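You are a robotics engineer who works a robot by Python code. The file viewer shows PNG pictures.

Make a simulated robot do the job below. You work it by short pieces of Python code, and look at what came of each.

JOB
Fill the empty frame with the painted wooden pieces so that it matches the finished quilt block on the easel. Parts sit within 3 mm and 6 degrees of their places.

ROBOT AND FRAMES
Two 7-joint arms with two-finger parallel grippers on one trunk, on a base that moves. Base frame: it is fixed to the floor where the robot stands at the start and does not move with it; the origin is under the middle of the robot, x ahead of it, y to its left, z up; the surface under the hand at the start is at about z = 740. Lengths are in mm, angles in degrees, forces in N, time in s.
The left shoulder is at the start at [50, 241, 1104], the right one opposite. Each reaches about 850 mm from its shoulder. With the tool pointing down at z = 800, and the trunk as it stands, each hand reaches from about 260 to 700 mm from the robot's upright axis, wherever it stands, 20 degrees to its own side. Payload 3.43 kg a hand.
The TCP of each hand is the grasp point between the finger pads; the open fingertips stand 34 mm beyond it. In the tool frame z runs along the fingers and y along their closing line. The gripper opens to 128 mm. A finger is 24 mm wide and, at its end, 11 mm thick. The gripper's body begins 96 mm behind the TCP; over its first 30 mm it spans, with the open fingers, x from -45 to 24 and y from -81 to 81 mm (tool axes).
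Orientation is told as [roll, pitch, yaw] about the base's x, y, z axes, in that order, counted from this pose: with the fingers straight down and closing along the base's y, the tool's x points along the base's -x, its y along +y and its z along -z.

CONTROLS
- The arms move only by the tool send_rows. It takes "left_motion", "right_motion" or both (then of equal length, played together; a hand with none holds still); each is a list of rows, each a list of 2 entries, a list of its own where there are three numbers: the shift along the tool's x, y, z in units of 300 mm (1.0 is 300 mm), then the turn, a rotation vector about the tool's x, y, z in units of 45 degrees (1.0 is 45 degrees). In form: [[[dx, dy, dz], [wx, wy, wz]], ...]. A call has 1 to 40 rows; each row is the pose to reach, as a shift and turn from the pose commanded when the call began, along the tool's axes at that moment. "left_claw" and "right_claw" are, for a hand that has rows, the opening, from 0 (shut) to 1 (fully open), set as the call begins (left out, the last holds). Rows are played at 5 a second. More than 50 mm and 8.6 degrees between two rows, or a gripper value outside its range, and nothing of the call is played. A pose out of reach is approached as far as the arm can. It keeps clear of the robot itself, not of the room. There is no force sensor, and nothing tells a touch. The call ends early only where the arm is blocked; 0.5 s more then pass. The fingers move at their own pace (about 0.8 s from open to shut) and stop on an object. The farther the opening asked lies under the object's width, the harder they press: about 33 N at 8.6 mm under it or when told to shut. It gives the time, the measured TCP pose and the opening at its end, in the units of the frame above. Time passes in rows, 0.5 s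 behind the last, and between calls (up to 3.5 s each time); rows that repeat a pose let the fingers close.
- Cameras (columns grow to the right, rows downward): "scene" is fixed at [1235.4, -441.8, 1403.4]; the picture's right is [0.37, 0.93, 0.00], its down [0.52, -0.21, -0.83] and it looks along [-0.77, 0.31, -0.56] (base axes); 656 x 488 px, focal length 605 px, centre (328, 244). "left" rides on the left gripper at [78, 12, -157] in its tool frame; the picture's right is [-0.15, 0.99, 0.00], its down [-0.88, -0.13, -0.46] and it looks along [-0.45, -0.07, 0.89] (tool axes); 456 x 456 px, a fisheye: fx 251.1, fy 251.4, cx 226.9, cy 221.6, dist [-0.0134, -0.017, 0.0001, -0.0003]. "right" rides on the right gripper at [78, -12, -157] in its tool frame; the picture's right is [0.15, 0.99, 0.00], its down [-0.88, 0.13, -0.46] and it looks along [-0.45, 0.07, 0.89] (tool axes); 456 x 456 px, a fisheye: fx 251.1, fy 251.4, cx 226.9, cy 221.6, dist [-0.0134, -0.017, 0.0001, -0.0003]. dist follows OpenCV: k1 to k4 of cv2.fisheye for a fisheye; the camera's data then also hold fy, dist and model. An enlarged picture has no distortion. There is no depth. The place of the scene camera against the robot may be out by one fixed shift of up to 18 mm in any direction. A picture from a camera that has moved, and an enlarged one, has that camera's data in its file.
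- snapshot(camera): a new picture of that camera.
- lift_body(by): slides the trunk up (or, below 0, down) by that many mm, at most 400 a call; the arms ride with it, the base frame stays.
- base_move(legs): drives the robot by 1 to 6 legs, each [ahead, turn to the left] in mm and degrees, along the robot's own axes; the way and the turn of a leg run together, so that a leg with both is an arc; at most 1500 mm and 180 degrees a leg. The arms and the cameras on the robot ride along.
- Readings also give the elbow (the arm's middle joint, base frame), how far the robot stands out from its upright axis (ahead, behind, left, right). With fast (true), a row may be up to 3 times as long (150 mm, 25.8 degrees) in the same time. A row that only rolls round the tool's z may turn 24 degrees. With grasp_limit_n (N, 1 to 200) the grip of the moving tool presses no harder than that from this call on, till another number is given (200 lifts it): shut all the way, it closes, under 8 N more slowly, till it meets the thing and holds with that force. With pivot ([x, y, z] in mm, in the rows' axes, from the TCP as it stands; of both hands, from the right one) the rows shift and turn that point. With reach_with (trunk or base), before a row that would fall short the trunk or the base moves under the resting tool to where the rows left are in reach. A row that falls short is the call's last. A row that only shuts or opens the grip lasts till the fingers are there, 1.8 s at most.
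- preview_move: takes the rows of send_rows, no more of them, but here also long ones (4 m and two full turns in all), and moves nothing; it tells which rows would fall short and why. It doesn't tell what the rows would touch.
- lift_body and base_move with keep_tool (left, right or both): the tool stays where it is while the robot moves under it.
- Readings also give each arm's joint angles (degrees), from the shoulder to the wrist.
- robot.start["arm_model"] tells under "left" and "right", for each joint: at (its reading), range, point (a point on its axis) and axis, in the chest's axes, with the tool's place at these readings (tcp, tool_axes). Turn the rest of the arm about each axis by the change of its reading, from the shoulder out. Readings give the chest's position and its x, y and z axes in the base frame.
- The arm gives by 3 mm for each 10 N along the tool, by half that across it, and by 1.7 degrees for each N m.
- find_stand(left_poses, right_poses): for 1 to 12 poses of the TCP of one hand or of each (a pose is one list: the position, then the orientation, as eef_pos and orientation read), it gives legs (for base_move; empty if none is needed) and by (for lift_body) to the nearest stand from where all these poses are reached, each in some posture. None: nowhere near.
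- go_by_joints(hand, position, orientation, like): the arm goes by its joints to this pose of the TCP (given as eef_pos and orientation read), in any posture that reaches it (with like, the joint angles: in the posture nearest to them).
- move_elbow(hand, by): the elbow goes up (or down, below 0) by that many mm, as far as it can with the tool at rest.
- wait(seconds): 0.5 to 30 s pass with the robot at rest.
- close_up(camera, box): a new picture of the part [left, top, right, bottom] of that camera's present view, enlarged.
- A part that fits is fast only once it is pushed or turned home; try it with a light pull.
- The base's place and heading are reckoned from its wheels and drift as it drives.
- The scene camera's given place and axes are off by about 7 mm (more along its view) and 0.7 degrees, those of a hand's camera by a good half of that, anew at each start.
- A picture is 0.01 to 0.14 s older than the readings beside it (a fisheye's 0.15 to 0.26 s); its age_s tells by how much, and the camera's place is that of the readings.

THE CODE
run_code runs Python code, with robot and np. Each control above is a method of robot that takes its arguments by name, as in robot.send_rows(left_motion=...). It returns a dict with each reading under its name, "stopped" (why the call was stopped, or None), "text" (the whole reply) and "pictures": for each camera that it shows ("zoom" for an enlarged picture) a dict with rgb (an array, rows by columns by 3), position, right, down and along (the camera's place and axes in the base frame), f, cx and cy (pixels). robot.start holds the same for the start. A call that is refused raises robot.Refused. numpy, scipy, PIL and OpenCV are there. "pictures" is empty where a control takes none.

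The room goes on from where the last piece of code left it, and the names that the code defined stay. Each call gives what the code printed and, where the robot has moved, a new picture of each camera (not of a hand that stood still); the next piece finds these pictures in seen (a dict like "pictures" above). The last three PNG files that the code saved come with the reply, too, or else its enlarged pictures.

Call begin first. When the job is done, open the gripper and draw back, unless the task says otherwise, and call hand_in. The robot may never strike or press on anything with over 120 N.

Request:
begin()

```text
The code runs in /workdir/runs/start0.
t: 0.0
left_eef_pos: [467.7, 199.0, 985.4]
left_orientation: [0.0, 0.0, -0.1]
left_finger_gap: 128.0
left_joint angles: [94.8, 40.7, -75.2, 96.6, -84.1, 107.4, -122.7]
left_elbow: [299.0, 429.7, 1130.6]
right_eef_pos: [337.9, -157.1, 961.9]
right_orientation: [-0.1, 0.0, 0.0]
right_finger_gap: 128.1
right_joint angles: [79.3, 39.4, -58.0, 125.6, -81.9, 115.2, -94.3]
right_elbow: [299.6, -422.6, 1062.9]
trunk travel left (down, up): [-275.0, 126.0]
robot x, y, heading: [-2.9, 1.2, -0.1]
stands out: [515.0, 280.0, 497.0, 495.0]
chest position: [0.2, 0.1, 1104.9]
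chest axes: [[1.0, 0.0, 0.0], [0.0, 1.0, 0.0], [0.0, 0.0, 1.0]]
at 0 s; pictures: scene, right, left
```

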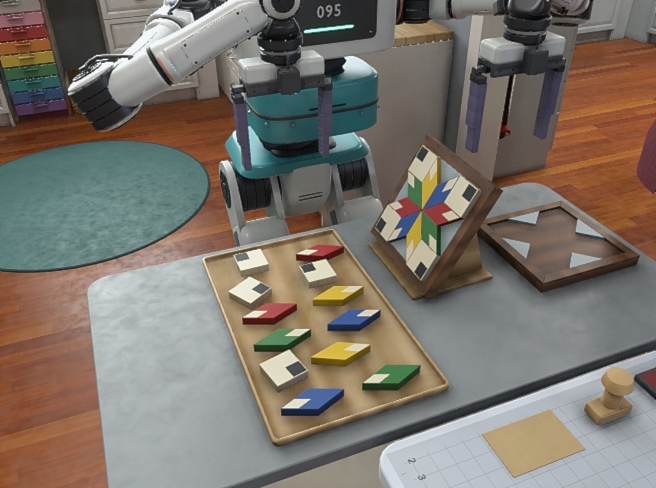

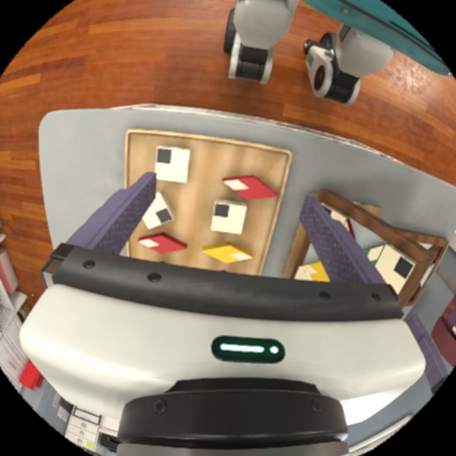

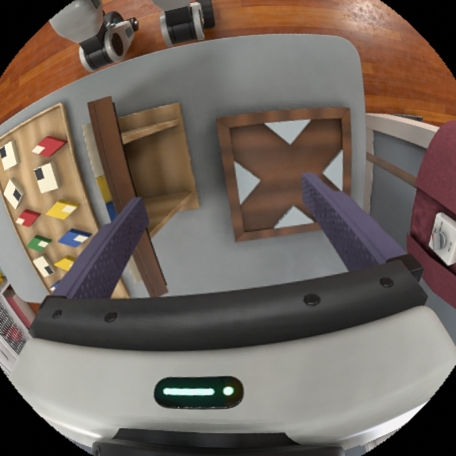

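```python
import time
print(robot.start.keys())
for k,v in robot.start['pictures'].items():
    print(k, {a:(b if a!='rgb' else b.shape) for a,b in v.items()})
print(robot.start['arm_model'])
z1=robot.close_up(camera='scene', box=[360,125,520,305])
z2=robot.close_up(camera='scene', box=[465,180,656,310])
z3=robot.close_up(camera='scene', box=[190,220,460,450])
print(z1['text'])
print({a:(b if a!='rgb' else b.shape) for a,b in z1['pictures']['zoom'].items()})
```

```text
dict_keys(['stopped', 'text', 't', 'left_eef_pos', 'left_orientation', 'left_finger_gap', 'left_joint angles', 'left_elbow', 'right_eef_pos', 'right_orientation', 'right_finger_gap', 'right_joint angles', 'right_elbow', 'trunk travel left (down, up)', 'robot x, y, heading', 'stands out', 'chest position', 'chest axes', 'pictures', 'arm_model'])
scene {'position': array([1235.4, -441.8, 1403.4]), 'right': array([0.3747, 0.9271, 0.    ]), 'down': array([ 0.5235, -0.2116, -0.8254]), 'along': array([-0.7652,  0.3093, -0.5646]), 'f': 605.0, 'cx': 328.0, 'cy': 244.0, 'age_s': 0.097, 'rgb': (488, 656, 3)}
right {'position': array([ 258.7, -166.8, 1118.9]), 'right': array([-1.466e-01,  9.892e-01, -2.000e-04]), 'down': array([0.8806, 0.1306, 0.4554]), 'along': array([ 0.4505,  0.0666, -0.8903]), 'f': 251.1, 'cx': 226.9, 'cy': 221.6, 'fy': 251.4, 'dist': array([-0.0134, -0.017 ,  0.0001, -0.0003]), 'model': 'fisheye', 'age_s': 0.241, 'rgb': (456, 456, 3)}
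left {'position': array([ 390.6,  210.5, 1141. ]), 'right': array([ 0.1475,  0.9891, -0.0011]), 'down': array([ 0.8807, -0.1308,  0.4553]), 'along': array([ 0.4501, -0.068 , -0.8904]), 'f': 251.1, 'cx': 226.9, 'cy': 221.6, 'fy': 251.4, 'dist': array([-0.0134, -0.017 ,  0.0001, -0.0003]), 'model': 'fisheye', 'age_s': 0.215, 'rgb': (456, 456, 3)}
{'left': {'at': [94.81, 40.73, -75.15, 96.6, -84.05, 107.38, -122.75], 'range': [[-66.0, 170.0], [-23.0, 147.0], [-147.0, 147.0], [2.0, 144.0], [-164.0, 164.0], [-115.0, 115.0], [-172.0, 172.0]], 'point': [[50.0, 176.8, 0.0], [50.0, 241.2, 0.0], [120.2, 301.8, 5.9], [296.2, 428.8, 25.8], [362.2, 363.0, 56.5], [467.5, 199.3, 117.5], [467.5, 199.3, 62.5]], 'axis': [[0.0, -1.0, 0.0], [-0.0838, 0.0, 0.9965], [-0.7551, -0.6526, -0.0635], [0.2476, -0.1942, -0.9492], [-0.5162, 0.8026, -0.2989], [0.8411, 0.5408, -0.0004], [0.0002, 0.0003, 1.0]], 'slides': [False, False, False, False, False, False, False], 'tcp': [467.4, 199.2, -118.5], 'tool_axes': [[-1.0, 0.0001, 0.0002], [0.0001, 1.0, -0.0003], [-0.0002, -0.0003, -1.0]]}, 'right': {'at': [79.26, 39.35, -58.05, 125.57, -81.94, 115.16, -94.33], 'range': [[-66.0, 170.0], [-23.0, 147.0], [-147.0, 147.0], [2.0, 144.0], [-164.0, 164.0], [-115.0, 115.0], [-172.0, 172.0]], 'point': [[50.0, -176.7, 0.0], [50.0, -241.1, 0.0], [120.7, -300.1, -13.4], [298.1, -424.6, -36.3], [324.3, -340.6, 7.1], [338.2, -156.5, 93.8], [338.2, -156.5, 38.8]], 'axis': [[0.0, -1.0, 0.0], [-0.1864, 0.0, -0.9825], [0.7597, -0.6341, -0.1441], [-0.1715, -0.4092, 0.8962], [0.0683, 0.9025, 0.4252], [-0.9971, 0.0755, 0.0], [0.0, 0.0, -1.0]], 'slides': [False, False, False, False, False, False, False], 'tcp': [338.2, -156.5, -142.2], 'tool_axes': [[-1.0, 0.0, 0.0], [0.0, 1.0, 0.0], [0.0, 0.0, -1.0]]}}
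2.71 times; it has an f, cx and cy of its own
{'position': array([1235.4, -441.8, 1403.4]), 'right': array([0.3747, 0.9271, 0.    ]), 'down': array([ 0.5235, -0.2116, -0.8254]), 'along': array([-0.7652,  0.3093, -0.5646]), 'f': 1640.2, 'cx': 24.4, 'cy': 322.6, 'age_s': 0.097, 'rgb': (488, 656, 3)}
at 0 s; pictures: 002_zoom.png, 003_zoom.png, 004_zoom.png
```

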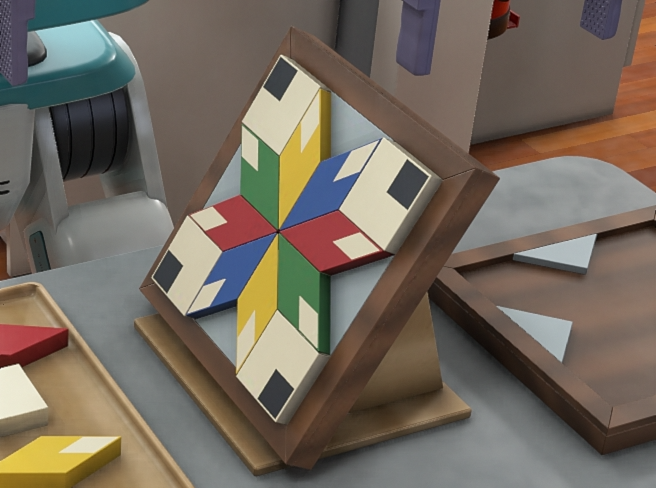

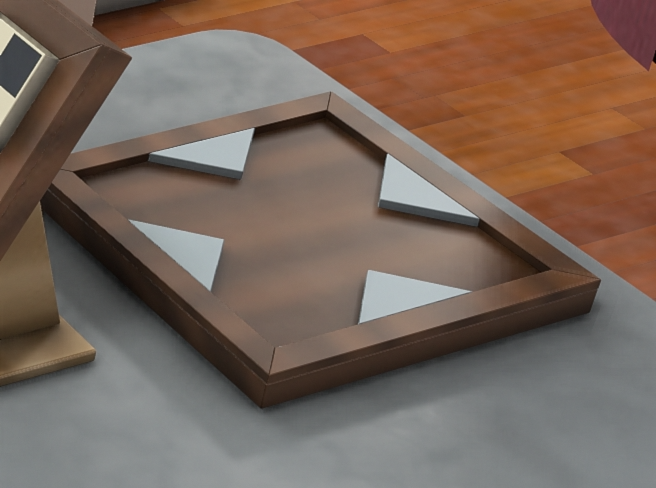

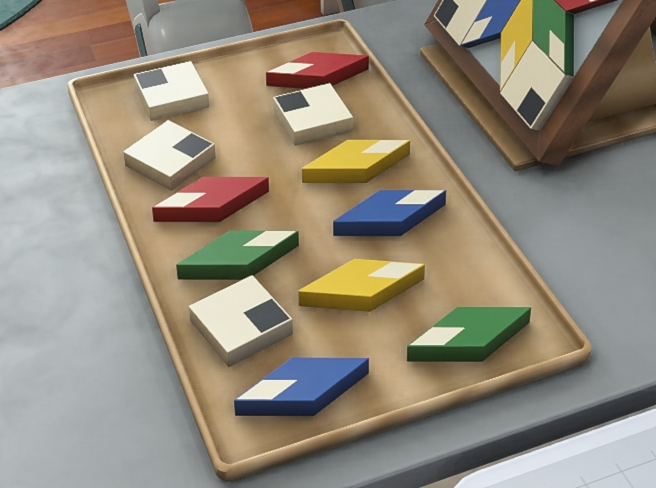

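```python
import cv2, pickle, os
from PIL import Image
from scipy.spatial.transform import Rotation as Rot
from scipy.optimize import least_squares
np.set_printoptions(precision=2, suppress=True, linewidth=150)
def camR(p): return np.array([p['right'],p['down'],p['along']],float).T  # cam->base
def unproj_cam(p,uv):
    uv=np.atleast_2d(np.array(uv,float))
    fx=p['f']; fy=p.get('fy',fx)
    x=(uv[:,0]-p['cx'])/fx; y=(uv[:,1]-p['cy'])/fy
    if p.get('model')=='fisheye':
        td=np.hypot(x,y); k=p['dist']; t=td.copy()
        for _ in range(20):
            t=t-(t*(1+k[0]*t**2+k[1]*t**4+k[2]*t**6+k[3]*t**8)-td)/(1+3*k[0]*t**2+5*k[1]*t**4+7*k[2]*t**6+9*k[3]*t**8)
        s=np.sin(t)/np.maximum(td,1e-9)
        d=np.stack([x*s,y*s,np.cos(t)],1)
    else:
        d=np.stack([x,y,np.ones_like(x)],1); d/=np.linalg.norm(d,axis=1,keepdims=True)
    return d
def proj_cam(p,X):
    X=np.atleast_2d(X); fx=p['f']; fy=p.get('fy',fx)
    if p.get('model')=='fisheye':
        r=np.hypot(X[:,0],X[:,1]); t=np.arctan2(r,X[:,2]); k=p['dist']
        td=t*(1+k[0]*t**2+k[1]*t**4+k[2]*t**6+k[3]*t**8); s=td/np.maximum(r,1e-9)
        return np.stack([p['cx']+fx*X[:,0]*s,p['cy']+fy*X[:,1]*s],1)
    return np.stack([p['cx']+fx*X[:,0]/X[:,2],p['cy']+fy*X[:,1]/X[:,2]],1)
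def rays(p,uv): return unproj_cam(p,uv)@camR(p).T
def proj(p,X): return proj_cam(p,(np.atleast_2d(X)-p['position'])@camR(p))
def onz(p,uv,z):
    d=rays(p,uv); return p['position']+d*((z-p['position'][2])/d[:,2])[:,None]
def tri(obs):
    A=np.zeros((3,3)); b=np.zeros(3)
    for p,uv in obs:
        d=rays(p,uv)[0]; M=np.eye(3)-np.outer(d,d); A+=M; b+=M@p['position']
    return np.linalg.solve(A,b)
S0=robot.start['pictures']
Z1,Z2,Z3=[z['pictures']['zoom'] for z in (z1,z2,z3)]
print('frame top corners', onz(Z2,[[330,93],[599,281],[268,375]],760))
print('frame L', onz(S0['left'],[[217,118],[350,108],[235,240]],760))
print(tri([(Z2,[330,93]),(S0['left'],[350,108])]), tri([(Z2,[268,375]),(S0['left'],[235,240])]))
print('tray', onz(Z3,[[68,80],[345,20],[590,352],[222,476]],752))
print('easel top', tri([(Z1,[291,27]),(S0['left'],[89,101])]), tri([(Z1,[478,167]),(S0['left'],[150,297])]))
print('pieces', onz(Z3,[[235,401],[292,358],[369,358],[313,402]],758))
print('sq', onz(Z3,[[189,316],[252,275],[292,318],[227,349]],758))
a=robot.close_up(camera='left', box=[205,95,365,255])
b=robot.close_up(camera='scene', box=[375,135,505,290])
print({k:(v if k!='rgb' else v.shape) for k,v in a['pictures']['zoom'].items()})
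```

```text
frame top corners [[398.63 424.8  760.  ]
 [612.48 425.12 760.  ]
 [612.63 209.02 760.  ]]
frame L [[410.7  192.28 760.  ]
 [410.91 405.72 760.  ]
 [621.53 190.22 760.  ]]
[412.53 404.83 770.34] [619.82 194.63 768.79]
tray [[ 307.29 -316.62  752.  ]
 [ 308.99  -56.69  752.  ]
 [ 747.6   -60.11  752.  ]
 [ 749.82 -318.94  752.  ]]
easel top [362.11 101.65 949.63] [569.5  101.61 949.39]
pieces [[ 703.02 -294.86  758.  ]
 [ 682.94 -248.66  758.  ]
 [ 701.98 -201.56  758.  ]
 [ 722.38 -249.12  758.  ]]
sq [[ 621.21 -300.81  758.  ]
 [ 599.88 -247.97  758.  ]
 [ 649.35 -236.14  758.  ]
 [ 659.39 -285.98  758.  ]]
{'position': array([ 390.6,  210.5, 1141. ]), 'right': array([ 0.15,  0.99, -0.  ]), 'down': array([ 0.88, -0.13,  0.46]), 'along': array([ 0.45, -0.07, -0.89]), 'f': 576.5, 'cx': 55.2, 'cy': 368.0, 'age_s': 0.215, 'rgb': (456, 456, 3)}
at 0 s; pictures: 005_zoom.png, 006_zoom.png
```

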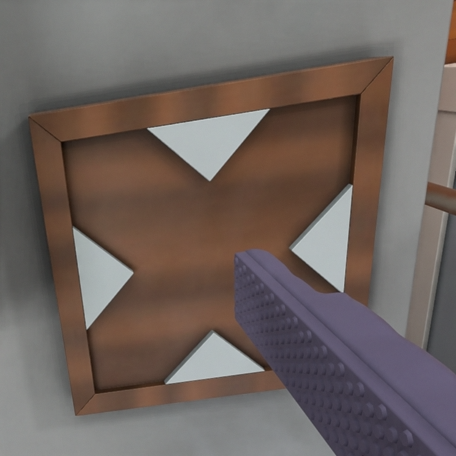

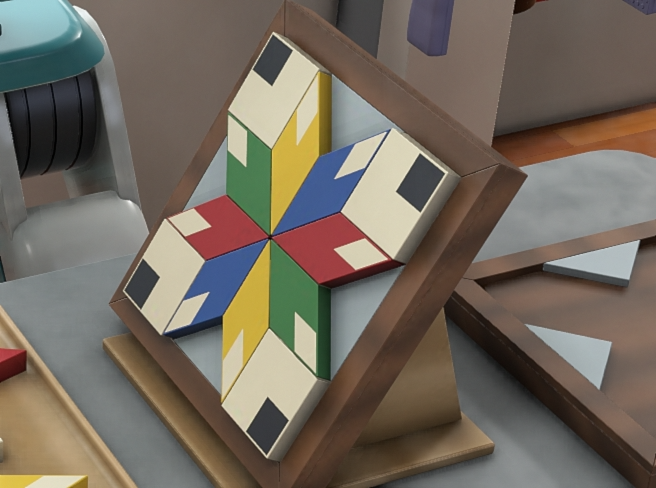

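```python
print('table edge R', onz(S0['right'],[[50,113],[143,105],[300,125],[440,182]],740))
print('table edge L', onz(S0['left'],[[100,65],[200,42],[340,36],[362,80],[365,180]],740))
print('wheel R', onz(S0['right'],[[250,80],[335,100]],60))
print('wheel L', onz(S0['left'],[[105,65],[185,42]],60))
print('table scene', onz(S0['scene'],[[90,290],[105,480],[300,462],[650,350],[540,185]],740))
pcs=onz(Z3,[[171,80],[318,64],[313,105],[169,145],[356,155],[210,193],[390,205],[238,247],[362,276],[241,312],[469,327],[302,380]],760)+[8,-15,0]
print(pcs)
for hand in ['left','right']:
    poses=[[x,y,z,0,0,0] for x,y,z in [(375,-265,790),(375,-140,790),(710,-265,790),(700,-140,790),(455,240,800),(580,240,800),(455,365,800),(580,365,800),(516,300,900),(500,50,1030)]]
    try:
        r=robot.find_stand(**{hand+'_poses':poses}); print(hand,r['text'])
    except Exception as e: print(hand,e)
a=robot.close_up(camera='right', box=[170,0,400,130])
b=robot.close_up(camera='scene', box=[180,40,420,260])
```

```text
table edge R [[ 283.33 -479.22  740.  ]
 [ 273.05 -293.24  740.  ]
 [ 270.94  -52.58  740.  ]
 [ 289.53  298.58  740.  ]]
table edge L [[271.72  13.35 740.  ]
 [281.9  184.61 740.  ]
 [281.31 414.84 740.  ]
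 [360.89 445.82 740.  ]
 [545.27 446.36 740.  ]]
wheel R [[144.71 -89.36  60.  ]
 [141.31 288.97  60.  ]]
wheel L [[  80.07 -295.41   60.  ]
 [  83.57   79.15   60.  ]]
table scene [[ 312.46 -517.41  740.  ]
 [ 712.28 -527.83  740.  ]
 [ 778.33 -295.46  740.  ]
 [ 791.97  274.4   740.  ]
 [ 296.77  455.52  740.  ]]
[[ 359.85 -251.11  760.  ]
 [ 384.85 -125.24  760.  ]
 [ 438.99 -150.95  760.  ]
 [ 445.62 -277.37  760.  ]
 [ 513.51 -143.28  760.  ]
 [ 514.09 -264.53  760.  ]
 [ 578.26 -142.65  760.  ]
 [ 578.89 -263.65  760.  ]
 [ 639.92 -191.83  760.  ]
 [ 640.86 -282.18  760.  ]
 [ 711.7  -143.83  760.  ]
 [ 712.55 -264.79  760.  ]]
left legs: [[0.0, -90.0], [-75.0, 0.0]]
by: 0.0
right legs: [[0.0, 90.0]]
by: 0.0
at 0 s; pictures: scene, 009_zoom.png, 010_zoom.png
```

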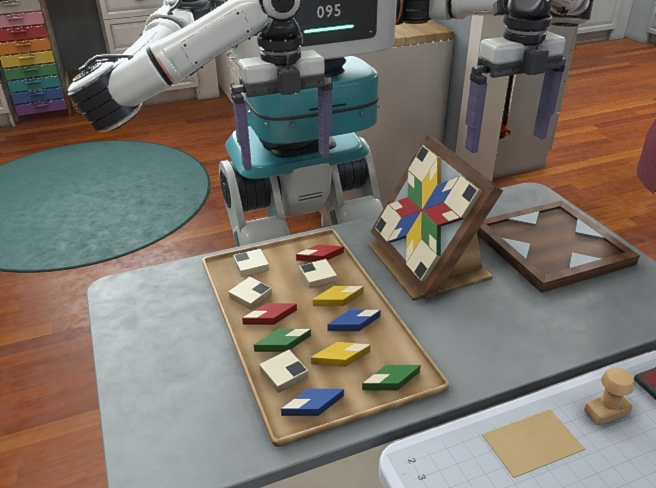

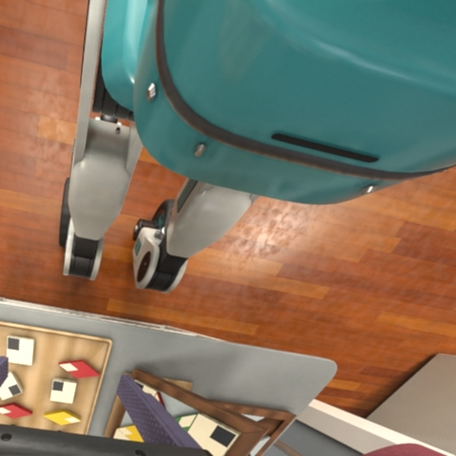

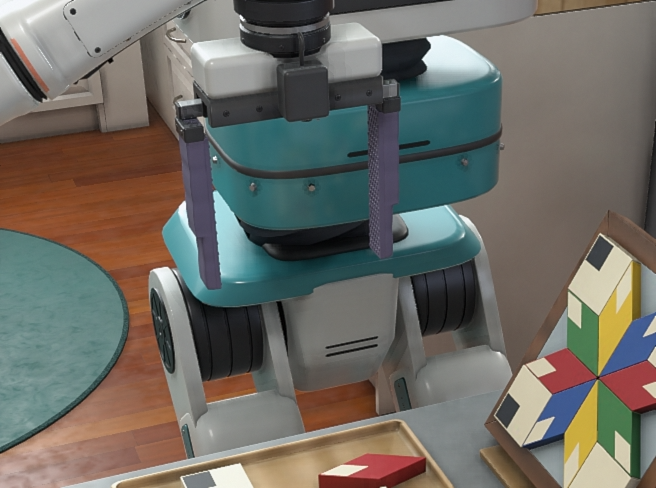

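```python
R0=np.diag([-1.,1,-1])
def Rof(o): return Rot.from_euler('xyz',o,degrees=True).as_matrix()@R0
def Rz(a): return Rot.from_euler('z',a,degrees=True).as_matrix()
ST={'r':robot.start}
def upd(r):
    if 'left_eef_pos' in r: ST['r']=r
    return r
def pose(h):
    r=ST['r']; return np.array(r[h+'_eef_pos'],float), Rof(r[h+'_orientation'])
def show(h='left'):
    r=ST['r']; print('t',r['t'],h,r[h+'_eef_pos'],r[h+'_orientation'],'gap',r[h+'_finger_gap'],'q',r[h+'_joint angles'],'elb',r[h+'_elbow'],'base',r['robot x, y, heading'],'chestz',r['chest position'][2],'stopped',r['stopped'])
def mkrows(h,pos,ori,step=30,astep=7,dyaw=None,hold=1):
    p,R=pose(h); pos=np.array(pos,float)
    Rt=Rof(ori) if np.ndim(ori)==1 else ori
    d=R.T@(pos-p); w=Rot.from_matrix(R.T@Rt).as_rotvec(degrees=True)
    n=int(max(1,np.ceil(np.linalg.norm(d)/step),np.ceil(np.linalg.norm(w)/astep)))
    rows=[[list(d*(i/n)/300),list(w*(i/n)/45)] for i in range(1,n+1)]
    return rows+[rows[-1]]*hold
def goto(h,pos,ori,step=30,astep=7,claw=None,hold=1,**kw):
    rows=mkrows(h,pos,ori,step,astep,hold=hold)
    assert len(rows)<=40,len(rows)
    a={h+'_motion':rows}
    if claw is not None: a[h+'_claw']=claw
    r=upd(robot.send_rows(**a,**kw))
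    if r['stopped']: print('STOPPED',r['stopped'])
    return r
r=goto('left',[540,300,900],[0,0,0]); print(r['text'])
r=goto('right',[520,-200,930],[0,0,0]); print(r['text'])
print(r['pictures'].keys())
```

```text
t: 1.8
left_eef_pos: [538.1, 300.6, 900.3]
left_orientation: [0.0, 0.1, -0.1]
left_finger_gap: 128.0
left_joint angles: [90.0, 45.9, -83.4, 79.7, -91.1, 96.6, -146.3]
left_elbow: [278.9, 449.6, 1102.5]
right_eef_pos: [337.8, -157.2, 961.9]
right_orientation: [-0.1, 0.0, 0.0]
right_finger_gap: 128.1
right_joint angles: [79.8, 39.2, -57.7, 125.3, -81.2, 115.5, -94.1]
right_elbow: [299.3, -424.4, 1063.6]
left joints allow a turn about the tool's z of: [20.0, -310.0]
trunk travel left (down, up): [-275.0, 126.0]
robot x, y, heading: [-2.9, 1.2, -0.1]
stands out: [586.0, 280.0, 514.0, 494.0]
chest position: [-0.5, 0.7, 1099.2]
chest axes: [[1.0, 0.0, 0.0001], [0.0, 1.0, 0.0001], [-0.0001, -0.0001, 1.0]]
t: 3.8
left_eef_pos: [538.3, 300.4, 900.4]
left_orientation: [0.0, 0.0, -0.1]
left_finger_gap: 128.0
left_joint angles: [87.5, 45.9, -81.5, 80.0, -92.9, 96.3, -146.2]
left_elbow: [276.7, 452.2, 1104.6]
right_eef_pos: [517.8, -199.4, 928.6]
right_orientation: [-0.1, 0.1, 0.0]
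right_finger_gap: 128.1
right_joint angles: [89.8, 36.7, -79.9, 86.0, -90.8, 100.0, -130.8]
right_elbow: [311.3, -410.9, 1116.1]
right joints allow a turn about the tool's z of: [300.0, -40.0]
trunk travel left (down, up): [-271.0, 131.0]
robot x, y, heading: [-2.9, 1.2, -0.1]
stands out: [586.0, 280.0, 515.0, 478.0]
chest position: [-0.3, -0.3, 1110.9]
chest axes: [[1.0, 0.0, 0.0], [0.0, 1.0, 0.0], [0.0, 0.0, 1.0]]
dict_keys([])
at 4 s; pictures: scene, right, left
```

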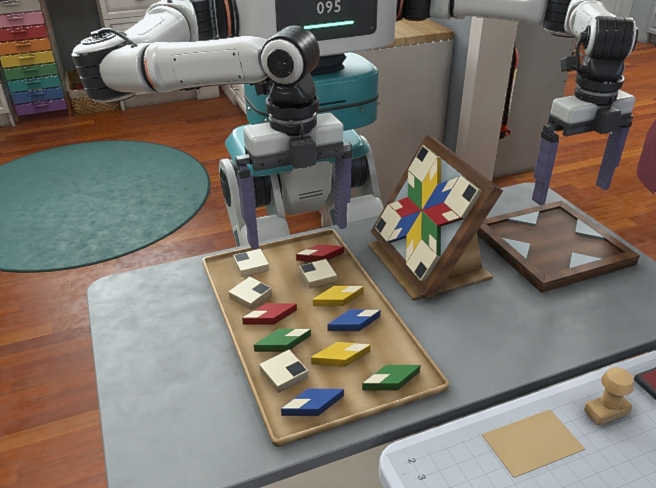

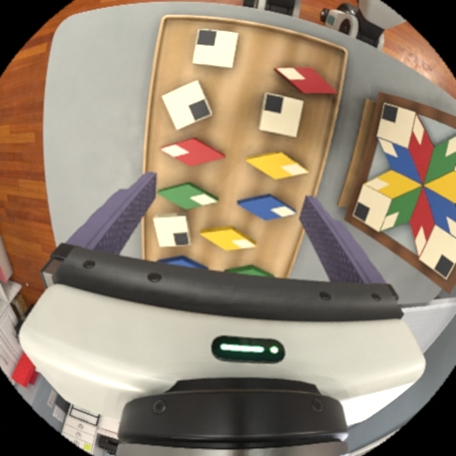

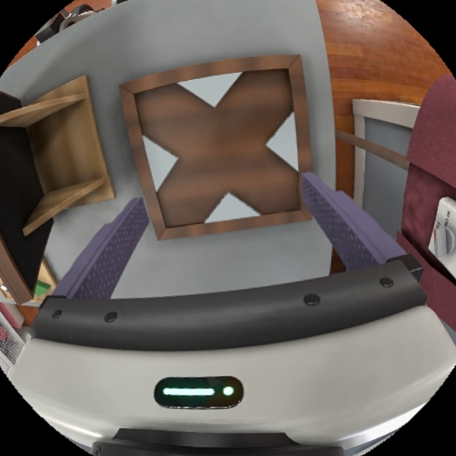

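```python
LOG=[]
def zoom(cam,box,tag=''):
    r=robot.close_up(camera=cam,box=[int(round(b)) for b in box]); p=dict(r['pictures']['zoom'])
    p['tag']=tag; p['cam']=cam
    if cam!='scene':
        p['tcp'],p['Rt']=pose(cam)
    LOG.append(p); return p
def snap(cam,tag=''):
    r=robot.snapshot(camera=cam); upd(r); p=dict(r['pictures'][cam]); p['tag']=tag; p['cam']=cam
    if cam!='scene':
        p['tcp'],p['Rt']=pose(cam)
    LOG.append(p); return p
r=robot.snapshot(camera='left'); print(r.keys(), r['text'])
F1=zoom('left',[115,45,320,250],'frame1')
M1=zoom('right',[330,90,456,290],'model')
T1=zoom('right',[140,15,345,220],'tray1')
for p in (F1,M1,T1): print({k:(v if k!='rgb' else v.shape) for k,v in p.items()})
```

```text
dict_keys(['stopped', 'text', 'taken', 'pictures']) taken
{'position': array([ 461.4,  311.5, 1056. ]), 'right': array([ 0.15,  0.99, -0.  ]), 'down': array([ 0.88, -0.13,  0.46]), 'along': array([ 0.45, -0.07, -0.89]), 'f': 416.6, 'cx': 252.6, 'cy': 401.6, 'age_s': 0.224, 'rgb': (456, 456, 3), 'tag': 'frame1', 'cam': 'left', 'tcp': array([538.3, 300.4, 900.4]), 'Rt': array([[-1.,  0.,  0.],
       [ 0.,  1.,  0.],
       [ 0.,  0., -1.]])}
{'position': array([ 440.1, -212. , 1086. ]), 'right': array([-0.15,  0.99,  0.  ]), 'down': array([0.88, 0.13, 0.45]), 'along': array([ 0.45,  0.07, -0.89]), 'f': 326.4, 'cx': -120.1, 'cy': 316.7, 'age_s': 0.249, 'rgb': (456, 456, 3), 'tag': 'model', 'cam': 'right', 'tcp': array([ 517.8, -199.4,  928.6]), 'Rt': array([[-1., -0., -0.],
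       [-0.,  1., -0.],
       [ 0., -0., -1.]])}
{'position': array([ 440.1, -212. , 1086. ]), 'right': array([-0.15,  0.99,  0.  ]), 'down': array([0.88, 0.13, 0.45]), 'along': array([ 0.45,  0.07, -0.89]), 'f': 358.5, 'cx': 186.7, 'cy': 458.0, 'age_s': 0.249, 'rgb': (456, 456, 3), 'tag': 'tray1', 'cam': 'right', 'tcp': array([ 517.8, -199.4,  928.6]), 'Rt': array([[-1., -0., -0.],
       [-0.,  1., -0.],
       [ 0., -0., -1.]])}
at 4 s; pictures: 016_zoom.png, 017_zoom.png, 018_zoom.png
```

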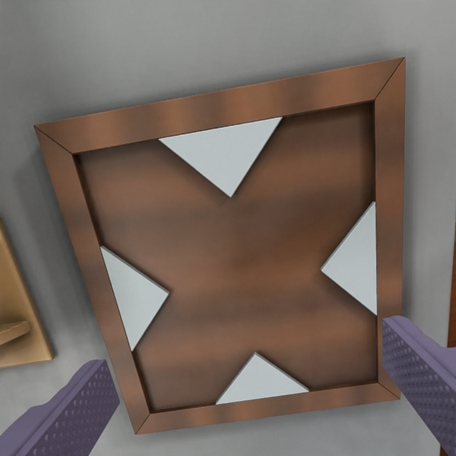

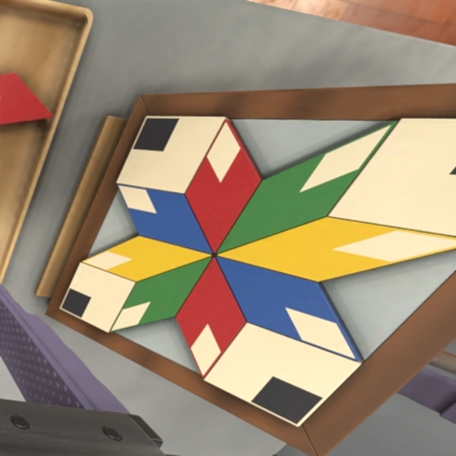

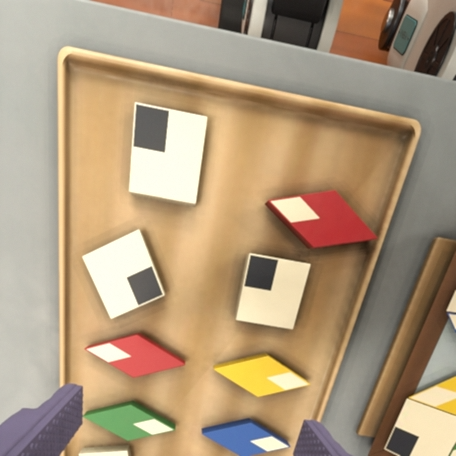

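```python
AM=robot.start['arm_model']
def fk(h,q,full=False):
    m=AM[h]; R=np.eye(3); t=np.zeros(3); pts=[]
    for i in range(7):
        a=np.array(m['axis'][i]); a=a/np.linalg.norm(a); p=np.array(m['point'][i])
        pts.append(R@p+t)
        Ri=Rot.from_rotvec(a*np.radians(q[i]-m['at'][i])).as_matrix()
        t=t+R@(p-Ri@p); R=R@Ri
    P=R@np.array(m['tcp'])+t; Rt=R@np.array(m['tool_axes']).T
    return (P,Rt,pts) if full else (P,Rt)
def ik(h,pos,yaw,base,chestz=1105,q0=None,elbz=0):
    B=Rz(base[2]); pl=B.T@(np.array(pos,float)-[base[0],base[1],chestz]); Rl=B.T@Rof([0,0,yaw])
    rg=np.array(AM[h]['range']); rg[6]=[-900,900]
    if q0 is None: q0=np.array(AM[h]['at']); 
    def f(q):
        P,R,pts=fk(h,q,True)
        return np.r_[P-pl,Rot.from_matrix(R@Rl.T).as_rotvec(degrees=True)*5,(pts[3][2]-elbz)*0.01]
    s=least_squares(f,np.clip(q0,rg[:,0]+1,rg[:,1]-1),bounds=(rg[:,0],rg[:,1]))
    P,R,pts=fk(h,s.x,True)
    return s.x,np.linalg.norm(s.fun[:6]),B@pts[3]+[base[0],base[1],chestz]
print('floor pts',onz(S0['scene'],[[470,172],[495,178],[385,207],[555,165]],0))
for base in [(0,0,-50),(0,0,-60),(0,0,-70),(30,-50,-55)]:
    print(base)
    for P in [(360,-251,790),(385,-125,790),(712,-265,790),(712,-144,790),(455,240,805),(580,240,805),(455,365,805),(580,365,805),(500,50,1030)]:
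        q,e,el=ik('left',P,0,base)
        print('  ',P,np.round(q),round(e,1),np.round(el))
```

```text
floor pts [[-990.06 1219.52    0.  ]
 [-890.53 1297.95    0.  ]
 [-844.4   676.25    0.  ]
 [-893.47 1661.93    0.  ]]
(0, 0, -50)
   (360, -251, 790) [  91.   32. -106.  105.  -93.   75.  -56.] 0.0 [ 505.    0. 1105.]
   (385, -125, 790) [  92.   56. -109.  128. -100.   75.  -57.] 0.0 [ 527.  128. 1105.]
   (712, -265, 790) [  82.   16.  -83.    8.  -96.   81. -139.] 14.6 [ 461.  -71. 1065.]
   (712, -144, 790) [  92.   46. -113.   52.  -75.   74. -126.] 0.0 [ 525.   78. 1105.]
   (455, 240, 805) [  89.  141. -105.  134. -100.   78. -137.] 0.0 [ 229.  427. 1105.]
   (580, 240, 805) [  88.  121. -101.  109.  -93.   78. -142.] 0.0 [ 336.  404. 1105.]
   (455, 365, 805) [  62.  147. -105.  118.  -80.   53. -166.] 0.0 [ 216.  406. 1218.]
   (580, 365, 805) [  89.  130. -101.   94.  -90.   78. -166.] 0.0 [ 291.  418. 1105.]
   (500, 50, 1030) [ 45.  94. -13. 122. -69. 115. -96.] 0.0 [ 454.  316. 1133.]
(0, 0, -60)
   (360, -251, 790) [  91.   46. -107.  115.  -96.   75.  -50.] 0.0 [ 530.  -16. 1105.]
   (385, -125, 790) [  94.   71. -113.  136. -104.   76.  -53.] 0.0 [ 542.  119. 1105.]
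   (712, -265, 790) [  93.   39. -126.   35.  -60.   73. -129.] 0.0 [ 517.  -50. 1105.]
   (712, -144, 790) [  93.   66. -110.   66.  -82.   74. -121.] 0.0 [ 544.   93. 1105.]
   (455, 240, 805) [  38.  147. -104.  133.  -78.   30. -148.] 0.1 [ 316.  305. 1299.]
   (580, 240, 805) [  89.  138. -102.  109.  -93.   78. -149.] 0.0 [ 320.  376. 1105.]
   (455, 365, 805) [  37.  147. -119.  113.  -41.   28. -198.] 0.0 [ 314.  306. 1300.]
   (580, 365, 805) [  89.  144. -102.   91.  -89.   78. -173.] 0.0 [ 287.  383. 1105.]
   (500, 50, 1030) [  82.  112.  -49.  126.  -66.  115. -100.] 0.0 [ 436.  311. 1132.]
(0, 0, -70)
   (360, -251, 790) [  92.   61. -109.  125.  -99.   75.  -46.] 0.0 [ 547.  -29. 1105.]
   (385, -125, 790) [ 125.   89. -147.  144. -108.   77.  -54.] 0.0 [ 543.  120. 1100.]
   (712, -265, 790) [  93.   62. -114.   54.  -76.   74. -121.] 0.0 [ 548.  -25. 1105.]
   (712, -144, 790) [ 101.   85. -118.   75.  -85.   74. -120.] 0.0 [ 548.   96. 1105.]
   (455, 240, 805) [ -66.  126.  -88.  129.  -87.  -64. -113.] 0.0 [ 543.  -16. 1171.]
   (580, 240, 805) [  65.  147. -107.  106.  -75.   56. -159.] 0.0 [ 339.  313. 1205.]
   (455, 365, 805) [  36.  147. -137.  107.  -10.   27. -229.] 0.0 [ 358.  248. 1300.]
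   (580, 365, 805) [  63.  147. -117.   85.  -57.   53. -189.] 0.0 [ 339.  311. 1212.]
   (500, 50, 1030) [  86.  132.  -52.  128.  -64.  115. -107.] 0.0 [ 403.  301. 1131.]
(30, -50, -55)
   (360, -251, 790) [  91.   43. -108.  123.  -99.   75.  -44.] 0.0 [ 555.  -36. 1105.]
   (385, -125, 790) [  94.   69. -116.  144. -107.   76.  -49.] 0.0 [ 561.  105. 1105.]
   (712, -265, 790) [  92.   46. -112.   56.  -77.   74. -118.] 0.0 [ 560.  -18. 1105.]
   (712, -144, 790) [  93.   69. -109.   78.  -85.   74. -117.] 0.0 [ 562.  104. 1105.]
   (455, 240, 805) [  33.  147. -106.  132.  -72.   24. -159.] 0.1 [ 328.  268. 1312.]
   (580, 240, 805) [  89.  139. -102.  110.  -94.   78. -153.] 0.0 [ 309.  353. 1105.]
   (455, 365, 805) [  39.  147. -120.  111.  -42.   30. -204.] 0.0 [ 312.  288. 1294.]
   (580, 365, 805) [  89.  143. -102.   90.  -89.   78. -178.] 0.0 [ 286.  357. 1105.]
   (500, 50, 1030) [  84.  115.  -48.  130.  -62.  115. -103.] 0.0 [ 424.  308. 1131.]
at 4 s; pictures: none, as the robot has not moved
```

```python
def rawcam(h):
    # nominal fisheye camera at the present pose
    p=dict(robot.start['pictures'][h]); P,R=pose(h); s=1 if h=='left' else -1
    P0=np.array(robot.start[h+'_eef_pos']); 
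    c=np.array([78,12*s,-157.]); ax=np.array([[-0.1475*s,0.9891,0],[-0.8807,-0.1308*s,-0.4553],[-0.4501,-0.0675*s,0.8904]])
    p['position']=P+R@c; p['right'],p['down'],p['along']=[R@a for a in ax]; return p
def zoomat(h,pts,margin=6,tag='',minw=76):
    uv=proj(rawcam(h),pts); lo=uv.min(0)-margin; hi=uv.max(0)+margin
    c=(lo+hi)/2; w=max((hi-lo).max(),minw); w=min(w,455)
    c=np.clip(c,w/2,456-w/2)
    return zoom(h,[c[0]-w/2,c[1]-w/2,c[0]+w/2,c[1]+w/2],tag)
FC=np.array([515,299,768.])
def ring(c,r): return np.array([[c[0]+a*r,c[1]+b*r,c[2]] for a,b in [(1,1),(1,-1),(-1,-1),(-1,1)]])
CAL=[]
def calview(pos,ori):
    goto('left',pos,ori); r=upd(robot.wait(seconds=0.6)); show()
    p=zoomat('left',ring(FC,92),tag='cal'); CAL.append(p); return p
calview([560,300,890],[0,0,0])
calview([525,335,890],[0,0,75])
calview([490,320,890],[0,0,150])
```

```text
t 5.2 left [561.1, 298.2, 888.9] [0.0, 0.0, -0.1] gap 128.0 q [86.8, 42.1, -82.0, 73.0, -94.0, 95.0, -149.4] elb [293.9, 434.6, 1100.0] base [-2.9, 1.2, -0.1] chestz 1110.9 stopped None
t 8.5 left [524.7, 335.7, 890.4] [0.1, -0.1, 75.3] gap 128.0 q [84.7, 51.4, -79.2, 82.6, -94.2, 96.3, -74.0] elb [256.5, 471.9, 1095.4] base [-2.9, 1.2, -0.1] chestz 1110.9 stopped None
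t 11.6 left [490.1, 318.8, 889.8] [-0.1, 0.1, 149.8] gap 128.0 q [82.1, 55.4, -77.1, 93.6, -94.1, 96.6, 7.3] elb [243.0, 486.3, 1091.9] base [-2.9, 1.2, -0.1] chestz 1113.3 stopped None
at 12 s; pictures: scene, left, 021_zoom.png, 024_zoom.png, 027_zoom.png
```

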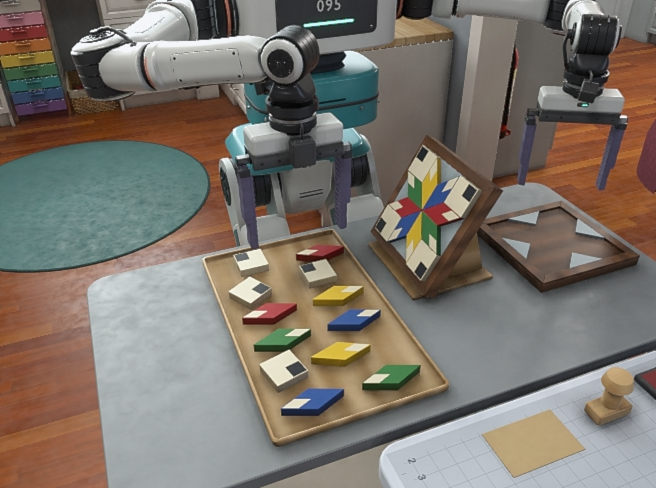

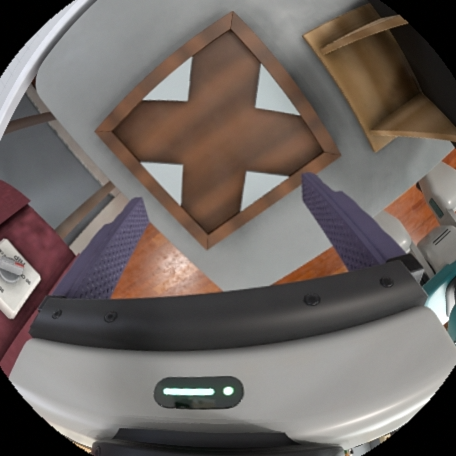

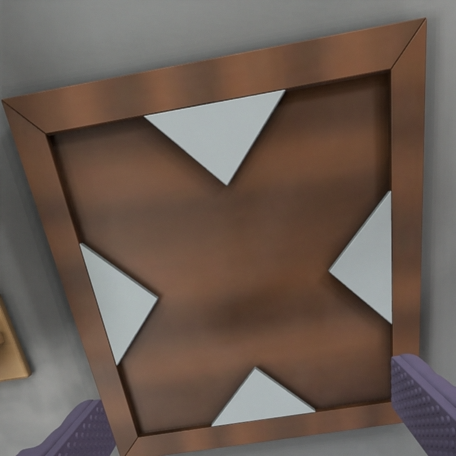

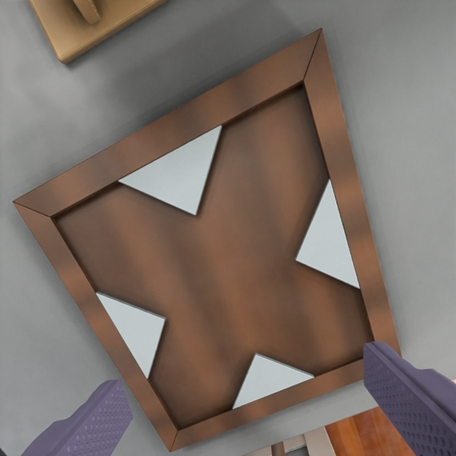

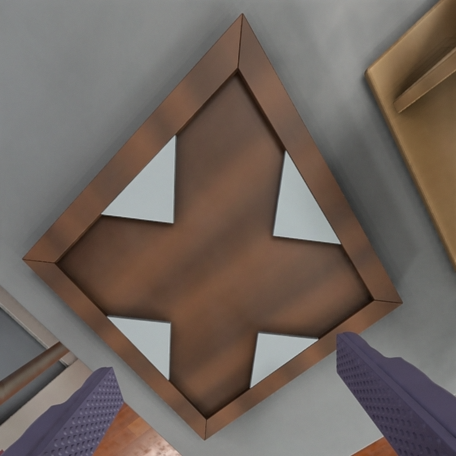

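```python
calview([505,290,890],[0,0,225])
calview([520,280,900],[0,0,290])
calview([500,310,960],[0,0,200])
calview([500,300,880],[0,20,180])
calview([515,300,890],[-20,0,170])
calview([515,300,880],[0,0,90])
calview([515,310,880],[0,20,90])
calview([530,320,850],[0,0,20])
```

```text
t 14.7 left [504.8, 291.9, 889.4] [0.0, 0.0, -134.9] gap 128.0 q [85.3, 50.1, -79.3, 90.3, -93.0, 97.1, 84.8] elb [260.7, 465.0, 1092.6] base [-2.9, 1.2, -0.1] chestz 1104.9 stopped None
t 17.6 left [521.5, 279.7, 900.9] [0.0, 0.0, -70.1] gap 128.0 q [85.4, 46.1, -77.2, 85.9, -93.9, 99.2, 149.1] elb [280.0, 448.9, 1091.5] base [-2.9, 1.2, -0.1] chestz 1104.9 stopped None
t 21.3 left [498.4, 311.0, 960.3] [0.2, 0.0, -159.9] gap 128.0 q [89.4, 51.5, -73.8, 89.3, -90.5, 105.5, 57.8] elb [258.7, 472.2, 1116.0] base [-2.9, 1.2, -0.1] chestz 1112.7 stopped None
t 23.3 left [501.1, 299.3, 879.3] [-0.2, 19.6, -179.9] gap 128.0 q [77.5, 62.8, -76.7, 111.7, -109.3, 81.0, 48.8] elb [206.2, 507.1, 1082.9] base [-2.9, 1.2, -0.1] chestz 1112.7 stopped None
t 25.5 left [512.7, 300.4, 890.8] [-19.8, 0.4, 170.1] gap 128.0 q [85.7, 42.9, -83.7, 93.0, -108.9, 105.6, 37.3] elb [290.6, 437.5, 1094.4] base [-2.9, 1.2, -0.1] chestz 1112.7 stopped None
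t 28.9 left [515.5, 299.0, 879.3] [0.1, 0.0, 89.9] gap 128.0 q [85.1, 49.5, -82.1, 87.0, -93.4, 94.2, -52.9] elb [268.6, 462.8, 1096.5] base [-2.9, 1.2, -0.1] chestz 1110.0 stopped None
t 30.5 left [515.6, 310.0, 880.6] [0.3, 20.0, 89.9] gap 128.0 q [78.8, 56.7, -74.9, 80.8, -78.5, 87.1, -67.0] elb [232.7, 490.7, 1079.9] base [-2.9, 1.2, -0.1] chestz 1110.0 stopped None
t 33.8 left [531.1, 320.9, 850.4] [0.2, -0.3, 20.2] gap 128.0 q [81.4, 49.1, -81.8, 81.8, -96.1, 90.7, -127.6] elb [266.4, 463.5, 1084.5] base [-2.9, 1.2, -0.1] chestz 1114.3 stopped None
at 34 s; pictures: scene, left, 046_zoom.png, 049_zoom.png, 052_zoom.png
```

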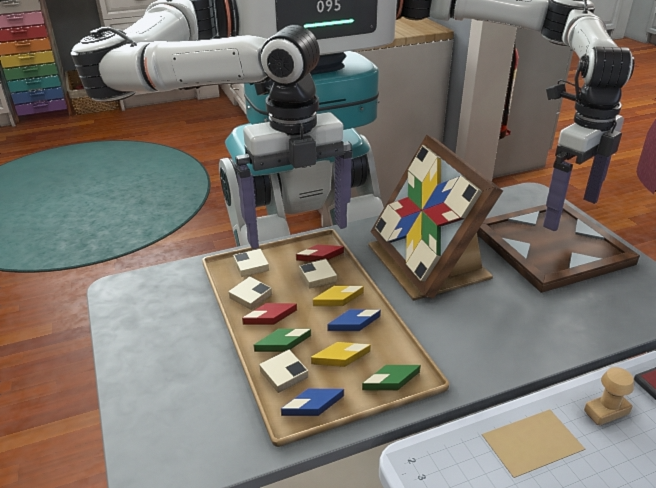

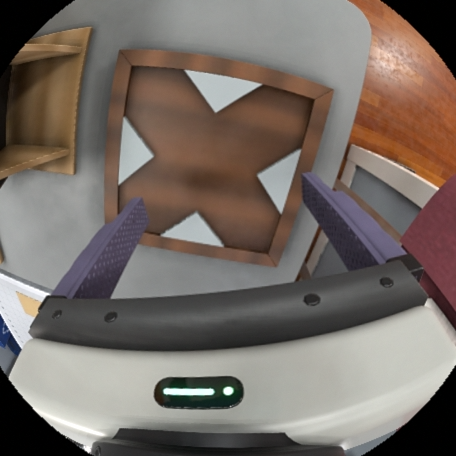

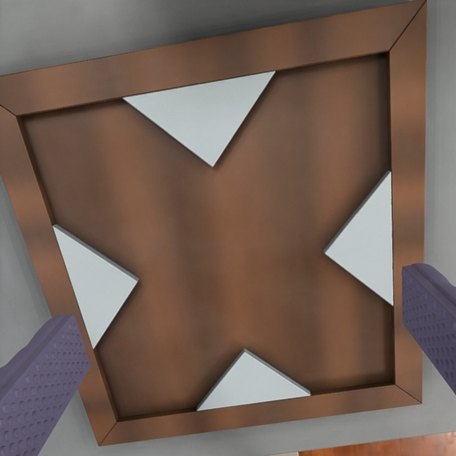

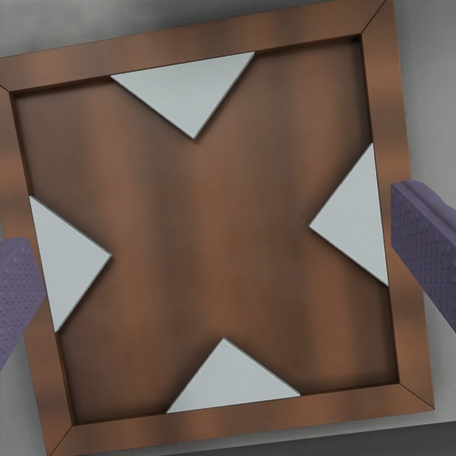

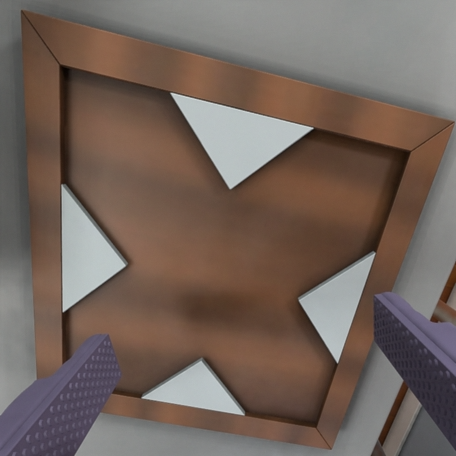

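```python
from scipy.ndimage import map_coordinates, gaussian_filter1d
def edgepts(img,a,b,inside,n=14,rng=5,trim=0.12,minstep=18):
    """sub-pixel points of the edge a-b (pixels), scanning from the inside outward"""
    a=np.array(a,float); b=np.array(b,float); t=(b-a)/np.linalg.norm(b-a); nn=np.array([-t[1],t[0]])
    if nn@(np.array(inside)-a)>0: nn=-nn
    s=np.arange(-rng-3,rng+3.01,0.25); out=[]; H,W=img.shape[:2]; im=img.astype(float)
    for u in np.linspace(trim,1-trim,n):
        c=a+(b-a)*u
        P=c[None,None]+s[None,:,None]*nn+np.array([-1.5,-.5,.5,1.5])[:,None,None]*t
        if P.min()<0 or P[...,0].max()>W-1 or P[...,1].max()>H-1: continue
        pr=np.stack([map_coordinates(im[...,k],[P[...,1],P[...,0]],order=1).mean(0) for k in range(3)],1)
        ci=pr[:10].mean(0); d=np.linalg.norm(pr-ci,axis=1)
        if d[:10].max()>minstep: continue
        k=np.argmax(d>minstep*1.5)
        if k==0 or k+10>=len(s): continue
        top=d[k:k+9].max(); j=np.argmax(d>top/2)
        x=s[j-1]+0.25*(top/2-d[j-1])/(d[j]-d[j-1])
        out.append(c+x*nn)
    return np.array(out).reshape(-1,2)
def fitline(P):
    for _ in range(3):
        c=P.mean(0); u,s,vt=np.linalg.svd(P-c); n=vt[1]; r=(P-c)@n
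        keep=np.abs(r)<max(0.3,2*np.std(r)); 
        if keep.sum()>=3: P=P[keep]
    return np.r_[n,-n@c]
def inter(l1,l2):
    x=np.cross(l1,l2); return x[:2]/x[2]
def tri_model(h=86.,w=35.6,d=35.6):
    T=[]
    for k in range(4):
        T.append(np.array([[h,-w,0],[h-d,0,0],[h,w,0]])@Rz(90*k).T)
    return T
OBS=[]
for p in CAL:
    im=p['rgb'].astype(int); m=((im.min(2)>140)&(im[...,2]>=im[...,0]-2)).astype(np.uint8)
    n,lab,st,cen=cv2.connectedComponentsWithStats(m)
    o={}
    for k,T in enumerate(tri_model()):
        uv=proj(p,T+FC); c=uv.mean(0); j=1+np.argmin(np.linalg.norm(cen[1:]-c,axis=1)+1000*(st[1:,4]<500))
        pts=np.argwhere(lab==j)[:,::-1].astype(np.float32)
        ar,tr=cv2.minEnclosingTriangle(pts.reshape(-1,1,2)); tr=tr.reshape(3,2)
        tr=np.array([tr[np.argmin(np.linalg.norm(tr-(u-c+cen[j]),axis=1))] for u in uv])
        try:
            L=[fitline(edgepts(p['rgb'],tr[i],tr[(i+1)%3],tr.mean(0),rng=2.5,trim=0.2)) for i in range(3)]
            o[k]=np.array([inter(L[i-1],L[i]) for i in range(3)])
        except Exception as e: print('skip',k,e)
    OBS.append(o)
    print(p['f'],[np.round(onz(p,o[k],768)[1,:2],1) for k in o])
```

```text
437.6 [array([568.2, 297.4]), array([516. , 349.2]), array([464.2, 297.3]), array([516.5, 245.1])]
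366.3 [array([576.2, 294.4]), array([524.1, 345.8]), array([472.2, 294. ]), array([524.2, 242.1])]
337.7 [array([579.9, 302.1]), array([527.6, 354. ]), array([476., 302.]), array([528., 250.])]
366.9 [array([574.9, 308.5]), array([523.1, 360.3]), array([471.2, 308.4]), array([523.1, 256.6])]
477.3 [array([568.9, 304.8]), array([516.7, 356.9]), array([464.5, 304.6]), array([516.8, 252.6])]
576.5 [array([578.4, 306.5]), array([526.1, 358.5]), array([474. , 306.1]), array([526.3, 254.1])]
547.9 [array([576.3, 305.4]), array([523.6, 357.3]), array([471.5, 304.9]), array([524.1, 252.7])]
438.5 [array([579.3, 301.4]), array([526.9, 353.6]), array([475. , 301.6]), array([527.2, 249.2])]
494.5 [array([577.8, 295.4]), array([525.3, 347.2]), array([473.3, 295. ]), array([525.6, 243. ])]
547.1 [array([578.4, 298.2]), array([525.7, 350.1]), array([473.5, 297.6]), array([526.2, 245.3])]
399.9 [array([570. , 297.1]), array([517.8, 349.1]), array([465.9, 297.1]), array([518.2, 244.9])]
at 34 s; pictures: none, as the robot has not moved
```

```python
def corr(p,he):
    """camera with the mount correction he (shift in camera axes, rotvec in camera axes, deg)"""
    q=dict(p); R=camR(p); U,_,Vt=np.linalg.svd(R); R=U@Vt
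    q['position']=p['position']+R@he[:3]; R=R@Rot.from_rotvec(he[3:6],degrees=True).as_matrix()
    q['right'],q['down'],q['along']=R.T; return q
def res(x,per=False):
    he=x[:6]; c=x[6:9]; a=x[9]; T=tri_model(*x[10:13]); out=[]
    for p,o in zip(CAL,OBS):
        q=corr(p,he)
        out.append(np.concatenate([(proj(q,T[k]@Rz(a).T+c)-o[k]).ravel() for k in o]))
    return out if per else np.concatenate(out)
x0=np.r_[np.zeros(6),522,301,768,0,86,35.6,35.6]
s=least_squares(res,x0); print(s.x, np.sqrt(np.mean(s.fun**2)))
for p,o,r_ in zip(CAL,OBS,res(s.x,True)):
    r_=r_.reshape(-1,2); print(r_.mean(0),r_.std(0), np.mean([onz(corr(p,s.x[:6]),o[k],s.x[8]).mean(0) for k in o],0))
HE=s.x[:6].copy(); X1=s.x.copy()
J=s.jac; print(np.sqrt(np.diag(np.linalg.inv(J.T@J)))*np.sqrt(np.mean(s.fun**2)))
```

```text
[  2.98  -1.24   6.18  -0.49   0.38  -0.22 521.77 301.05 758.99   0.52  90.04  37.22  37.28] 0.7999336702591973
[0.43 0.54] [0.2  0.32] [521.44 300.83 758.99]
[0.97 0.94] [0.27 0.25] [522.17 300.17 758.99]
[ 0.49 -0.82] [0.32 0.3 ] [521.56 301.73 758.99]
[0.92 0.75] [0.43 0.2 ] [521.81 301.93 758.99]
[-0.5  -0.54] [0.22 0.19] [522.12 300.81 758.99]
[-1.12  0.18] [0.24 0.16] [522.02 300.43 758.99]
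[ 0.05 -1.27] [0.23 0.25] [521.12 301.16 758.99]
[0.4  0.14] [0.24 0.27] [521.91 301.27 758.99]
[0.11 0.1 ] [0.24 0.32] [521.84 301.01 758.99]
[0.43 0.75] [0.46 0.44] [521.95 300.63 758.99]
[-1.67 -0.59] [0.45 0.17] [521.92 302.07 758.99]
[0.47 0.42 0.49 0.08 0.09 0.08 0.05 0.05 0.43 0.09 0.24 0.11 0.13]
at 34 s; pictures: none, as the robot has not moved
```

```python
FC=X1[6:9].copy(); FA=X1[9]
_raw=rawcam
def zoomat(h,pts,margin=6,tag='',minw=76):
    c0=rawcam(h)
    if h=='left': c0=corr(c0,HE)
    uv=proj(c0,pts); lo=uv.min(0)-margin; hi=uv.max(0)+margin
    c=(lo+hi)/2; w=max((hi-lo).max(),minw); w=min(w,455)
    c=np.clip(c,w/2,456-w/2)
    p=zoom(h,[c[0]-w/2,c[1]-w/2,c[0]+w/2,c[1]+w/2],tag)
    if h=='left':
        q=corr(p,HE); q['raw']=p; return q
    return p
A=zoomat('left',[FC+[65,0,0]],tag='tri')
B=zoomat('left',[FC+[80,80,0]],tag='corner')
C=zoom('scene',[535,235,645,300],'framecorner')
```

```text
at 34 s; pictures: 054_zoom.png, 055_zoom.png, 056_zoom.png
```

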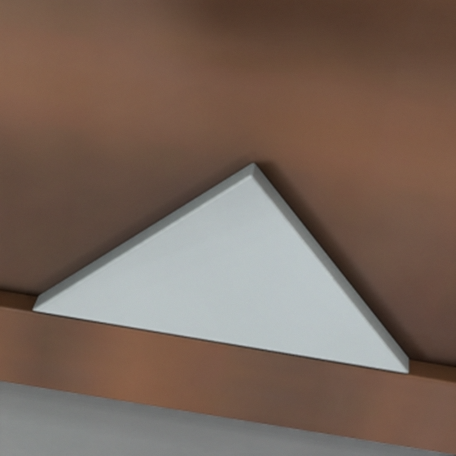

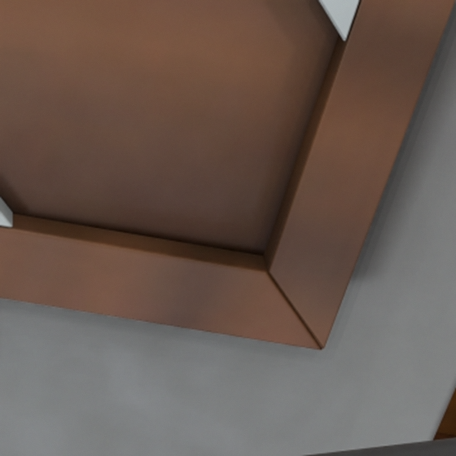

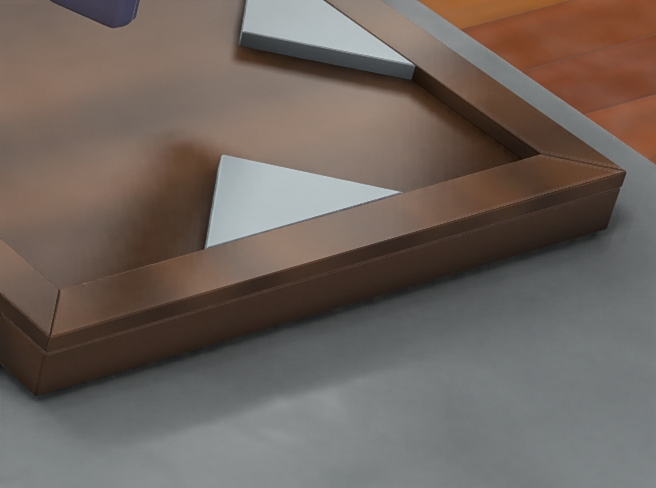

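```python
def vheight(p,top,bot,z):
    P=onz(p,top,z)[0]
    s=least_squares(lambda h:(proj(p,P-[0,0,h[0]])[0]-bot),[5.]); return P,s.x[0],s.fun
print(vheight(A,[253,176],[254,162.5],759))
print(vheight(B,[269,270],[266,255],759))
print(vheight(C,[52,334],[47,351],751.5),vheight(C,[52,334],[38,396],751.5),vheight(C,[241,32],[240,46],751.5))
print(onz(B,[[269,270],[323,349]],759)-FC, onz(A,[[253,176],[34,309],[408,373]],759)-FC)
# piece thickness from the scene
D=zoom('scene',[255,345,365,425],'pcs')
E=zoomat('right',[[445,-277,760]],tag='sq')
G=zoomat('right',[[514,-264,760]],tag='di')
```

```text
(array([575.37, 303.07, 759.  ]), np.float64(5.609941491556006), array([1.92, 0.43]))
(array([611.54, 393.66, 759.  ]), np.float64(5.260594601360244), array([-0.94,  0.25]))
(array([603.61, 219.76, 751.5 ]), np.float64(6.396516688685725), array([0.64, 0.16])) (array([603.61, 219.76, 751.5 ]), np.float64(23.124256224802163), array([-1.69, -0.43])) (array([495.21, 381.97, 751.5 ]), np.float64(5.266568631002572), array([-2.67, -0.74]))
[[ 89.76  92.61   0.01]
 [106.95 109.63   0.01]] [[ 53.6    2.03   0.01]
 [ 90.48 -34.82   0.01]
 [ 90.13  38.77   0.01]]
at 34 s; pictures: 057_zoom.png, 058_zoom.png, 059_zoom.png
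```

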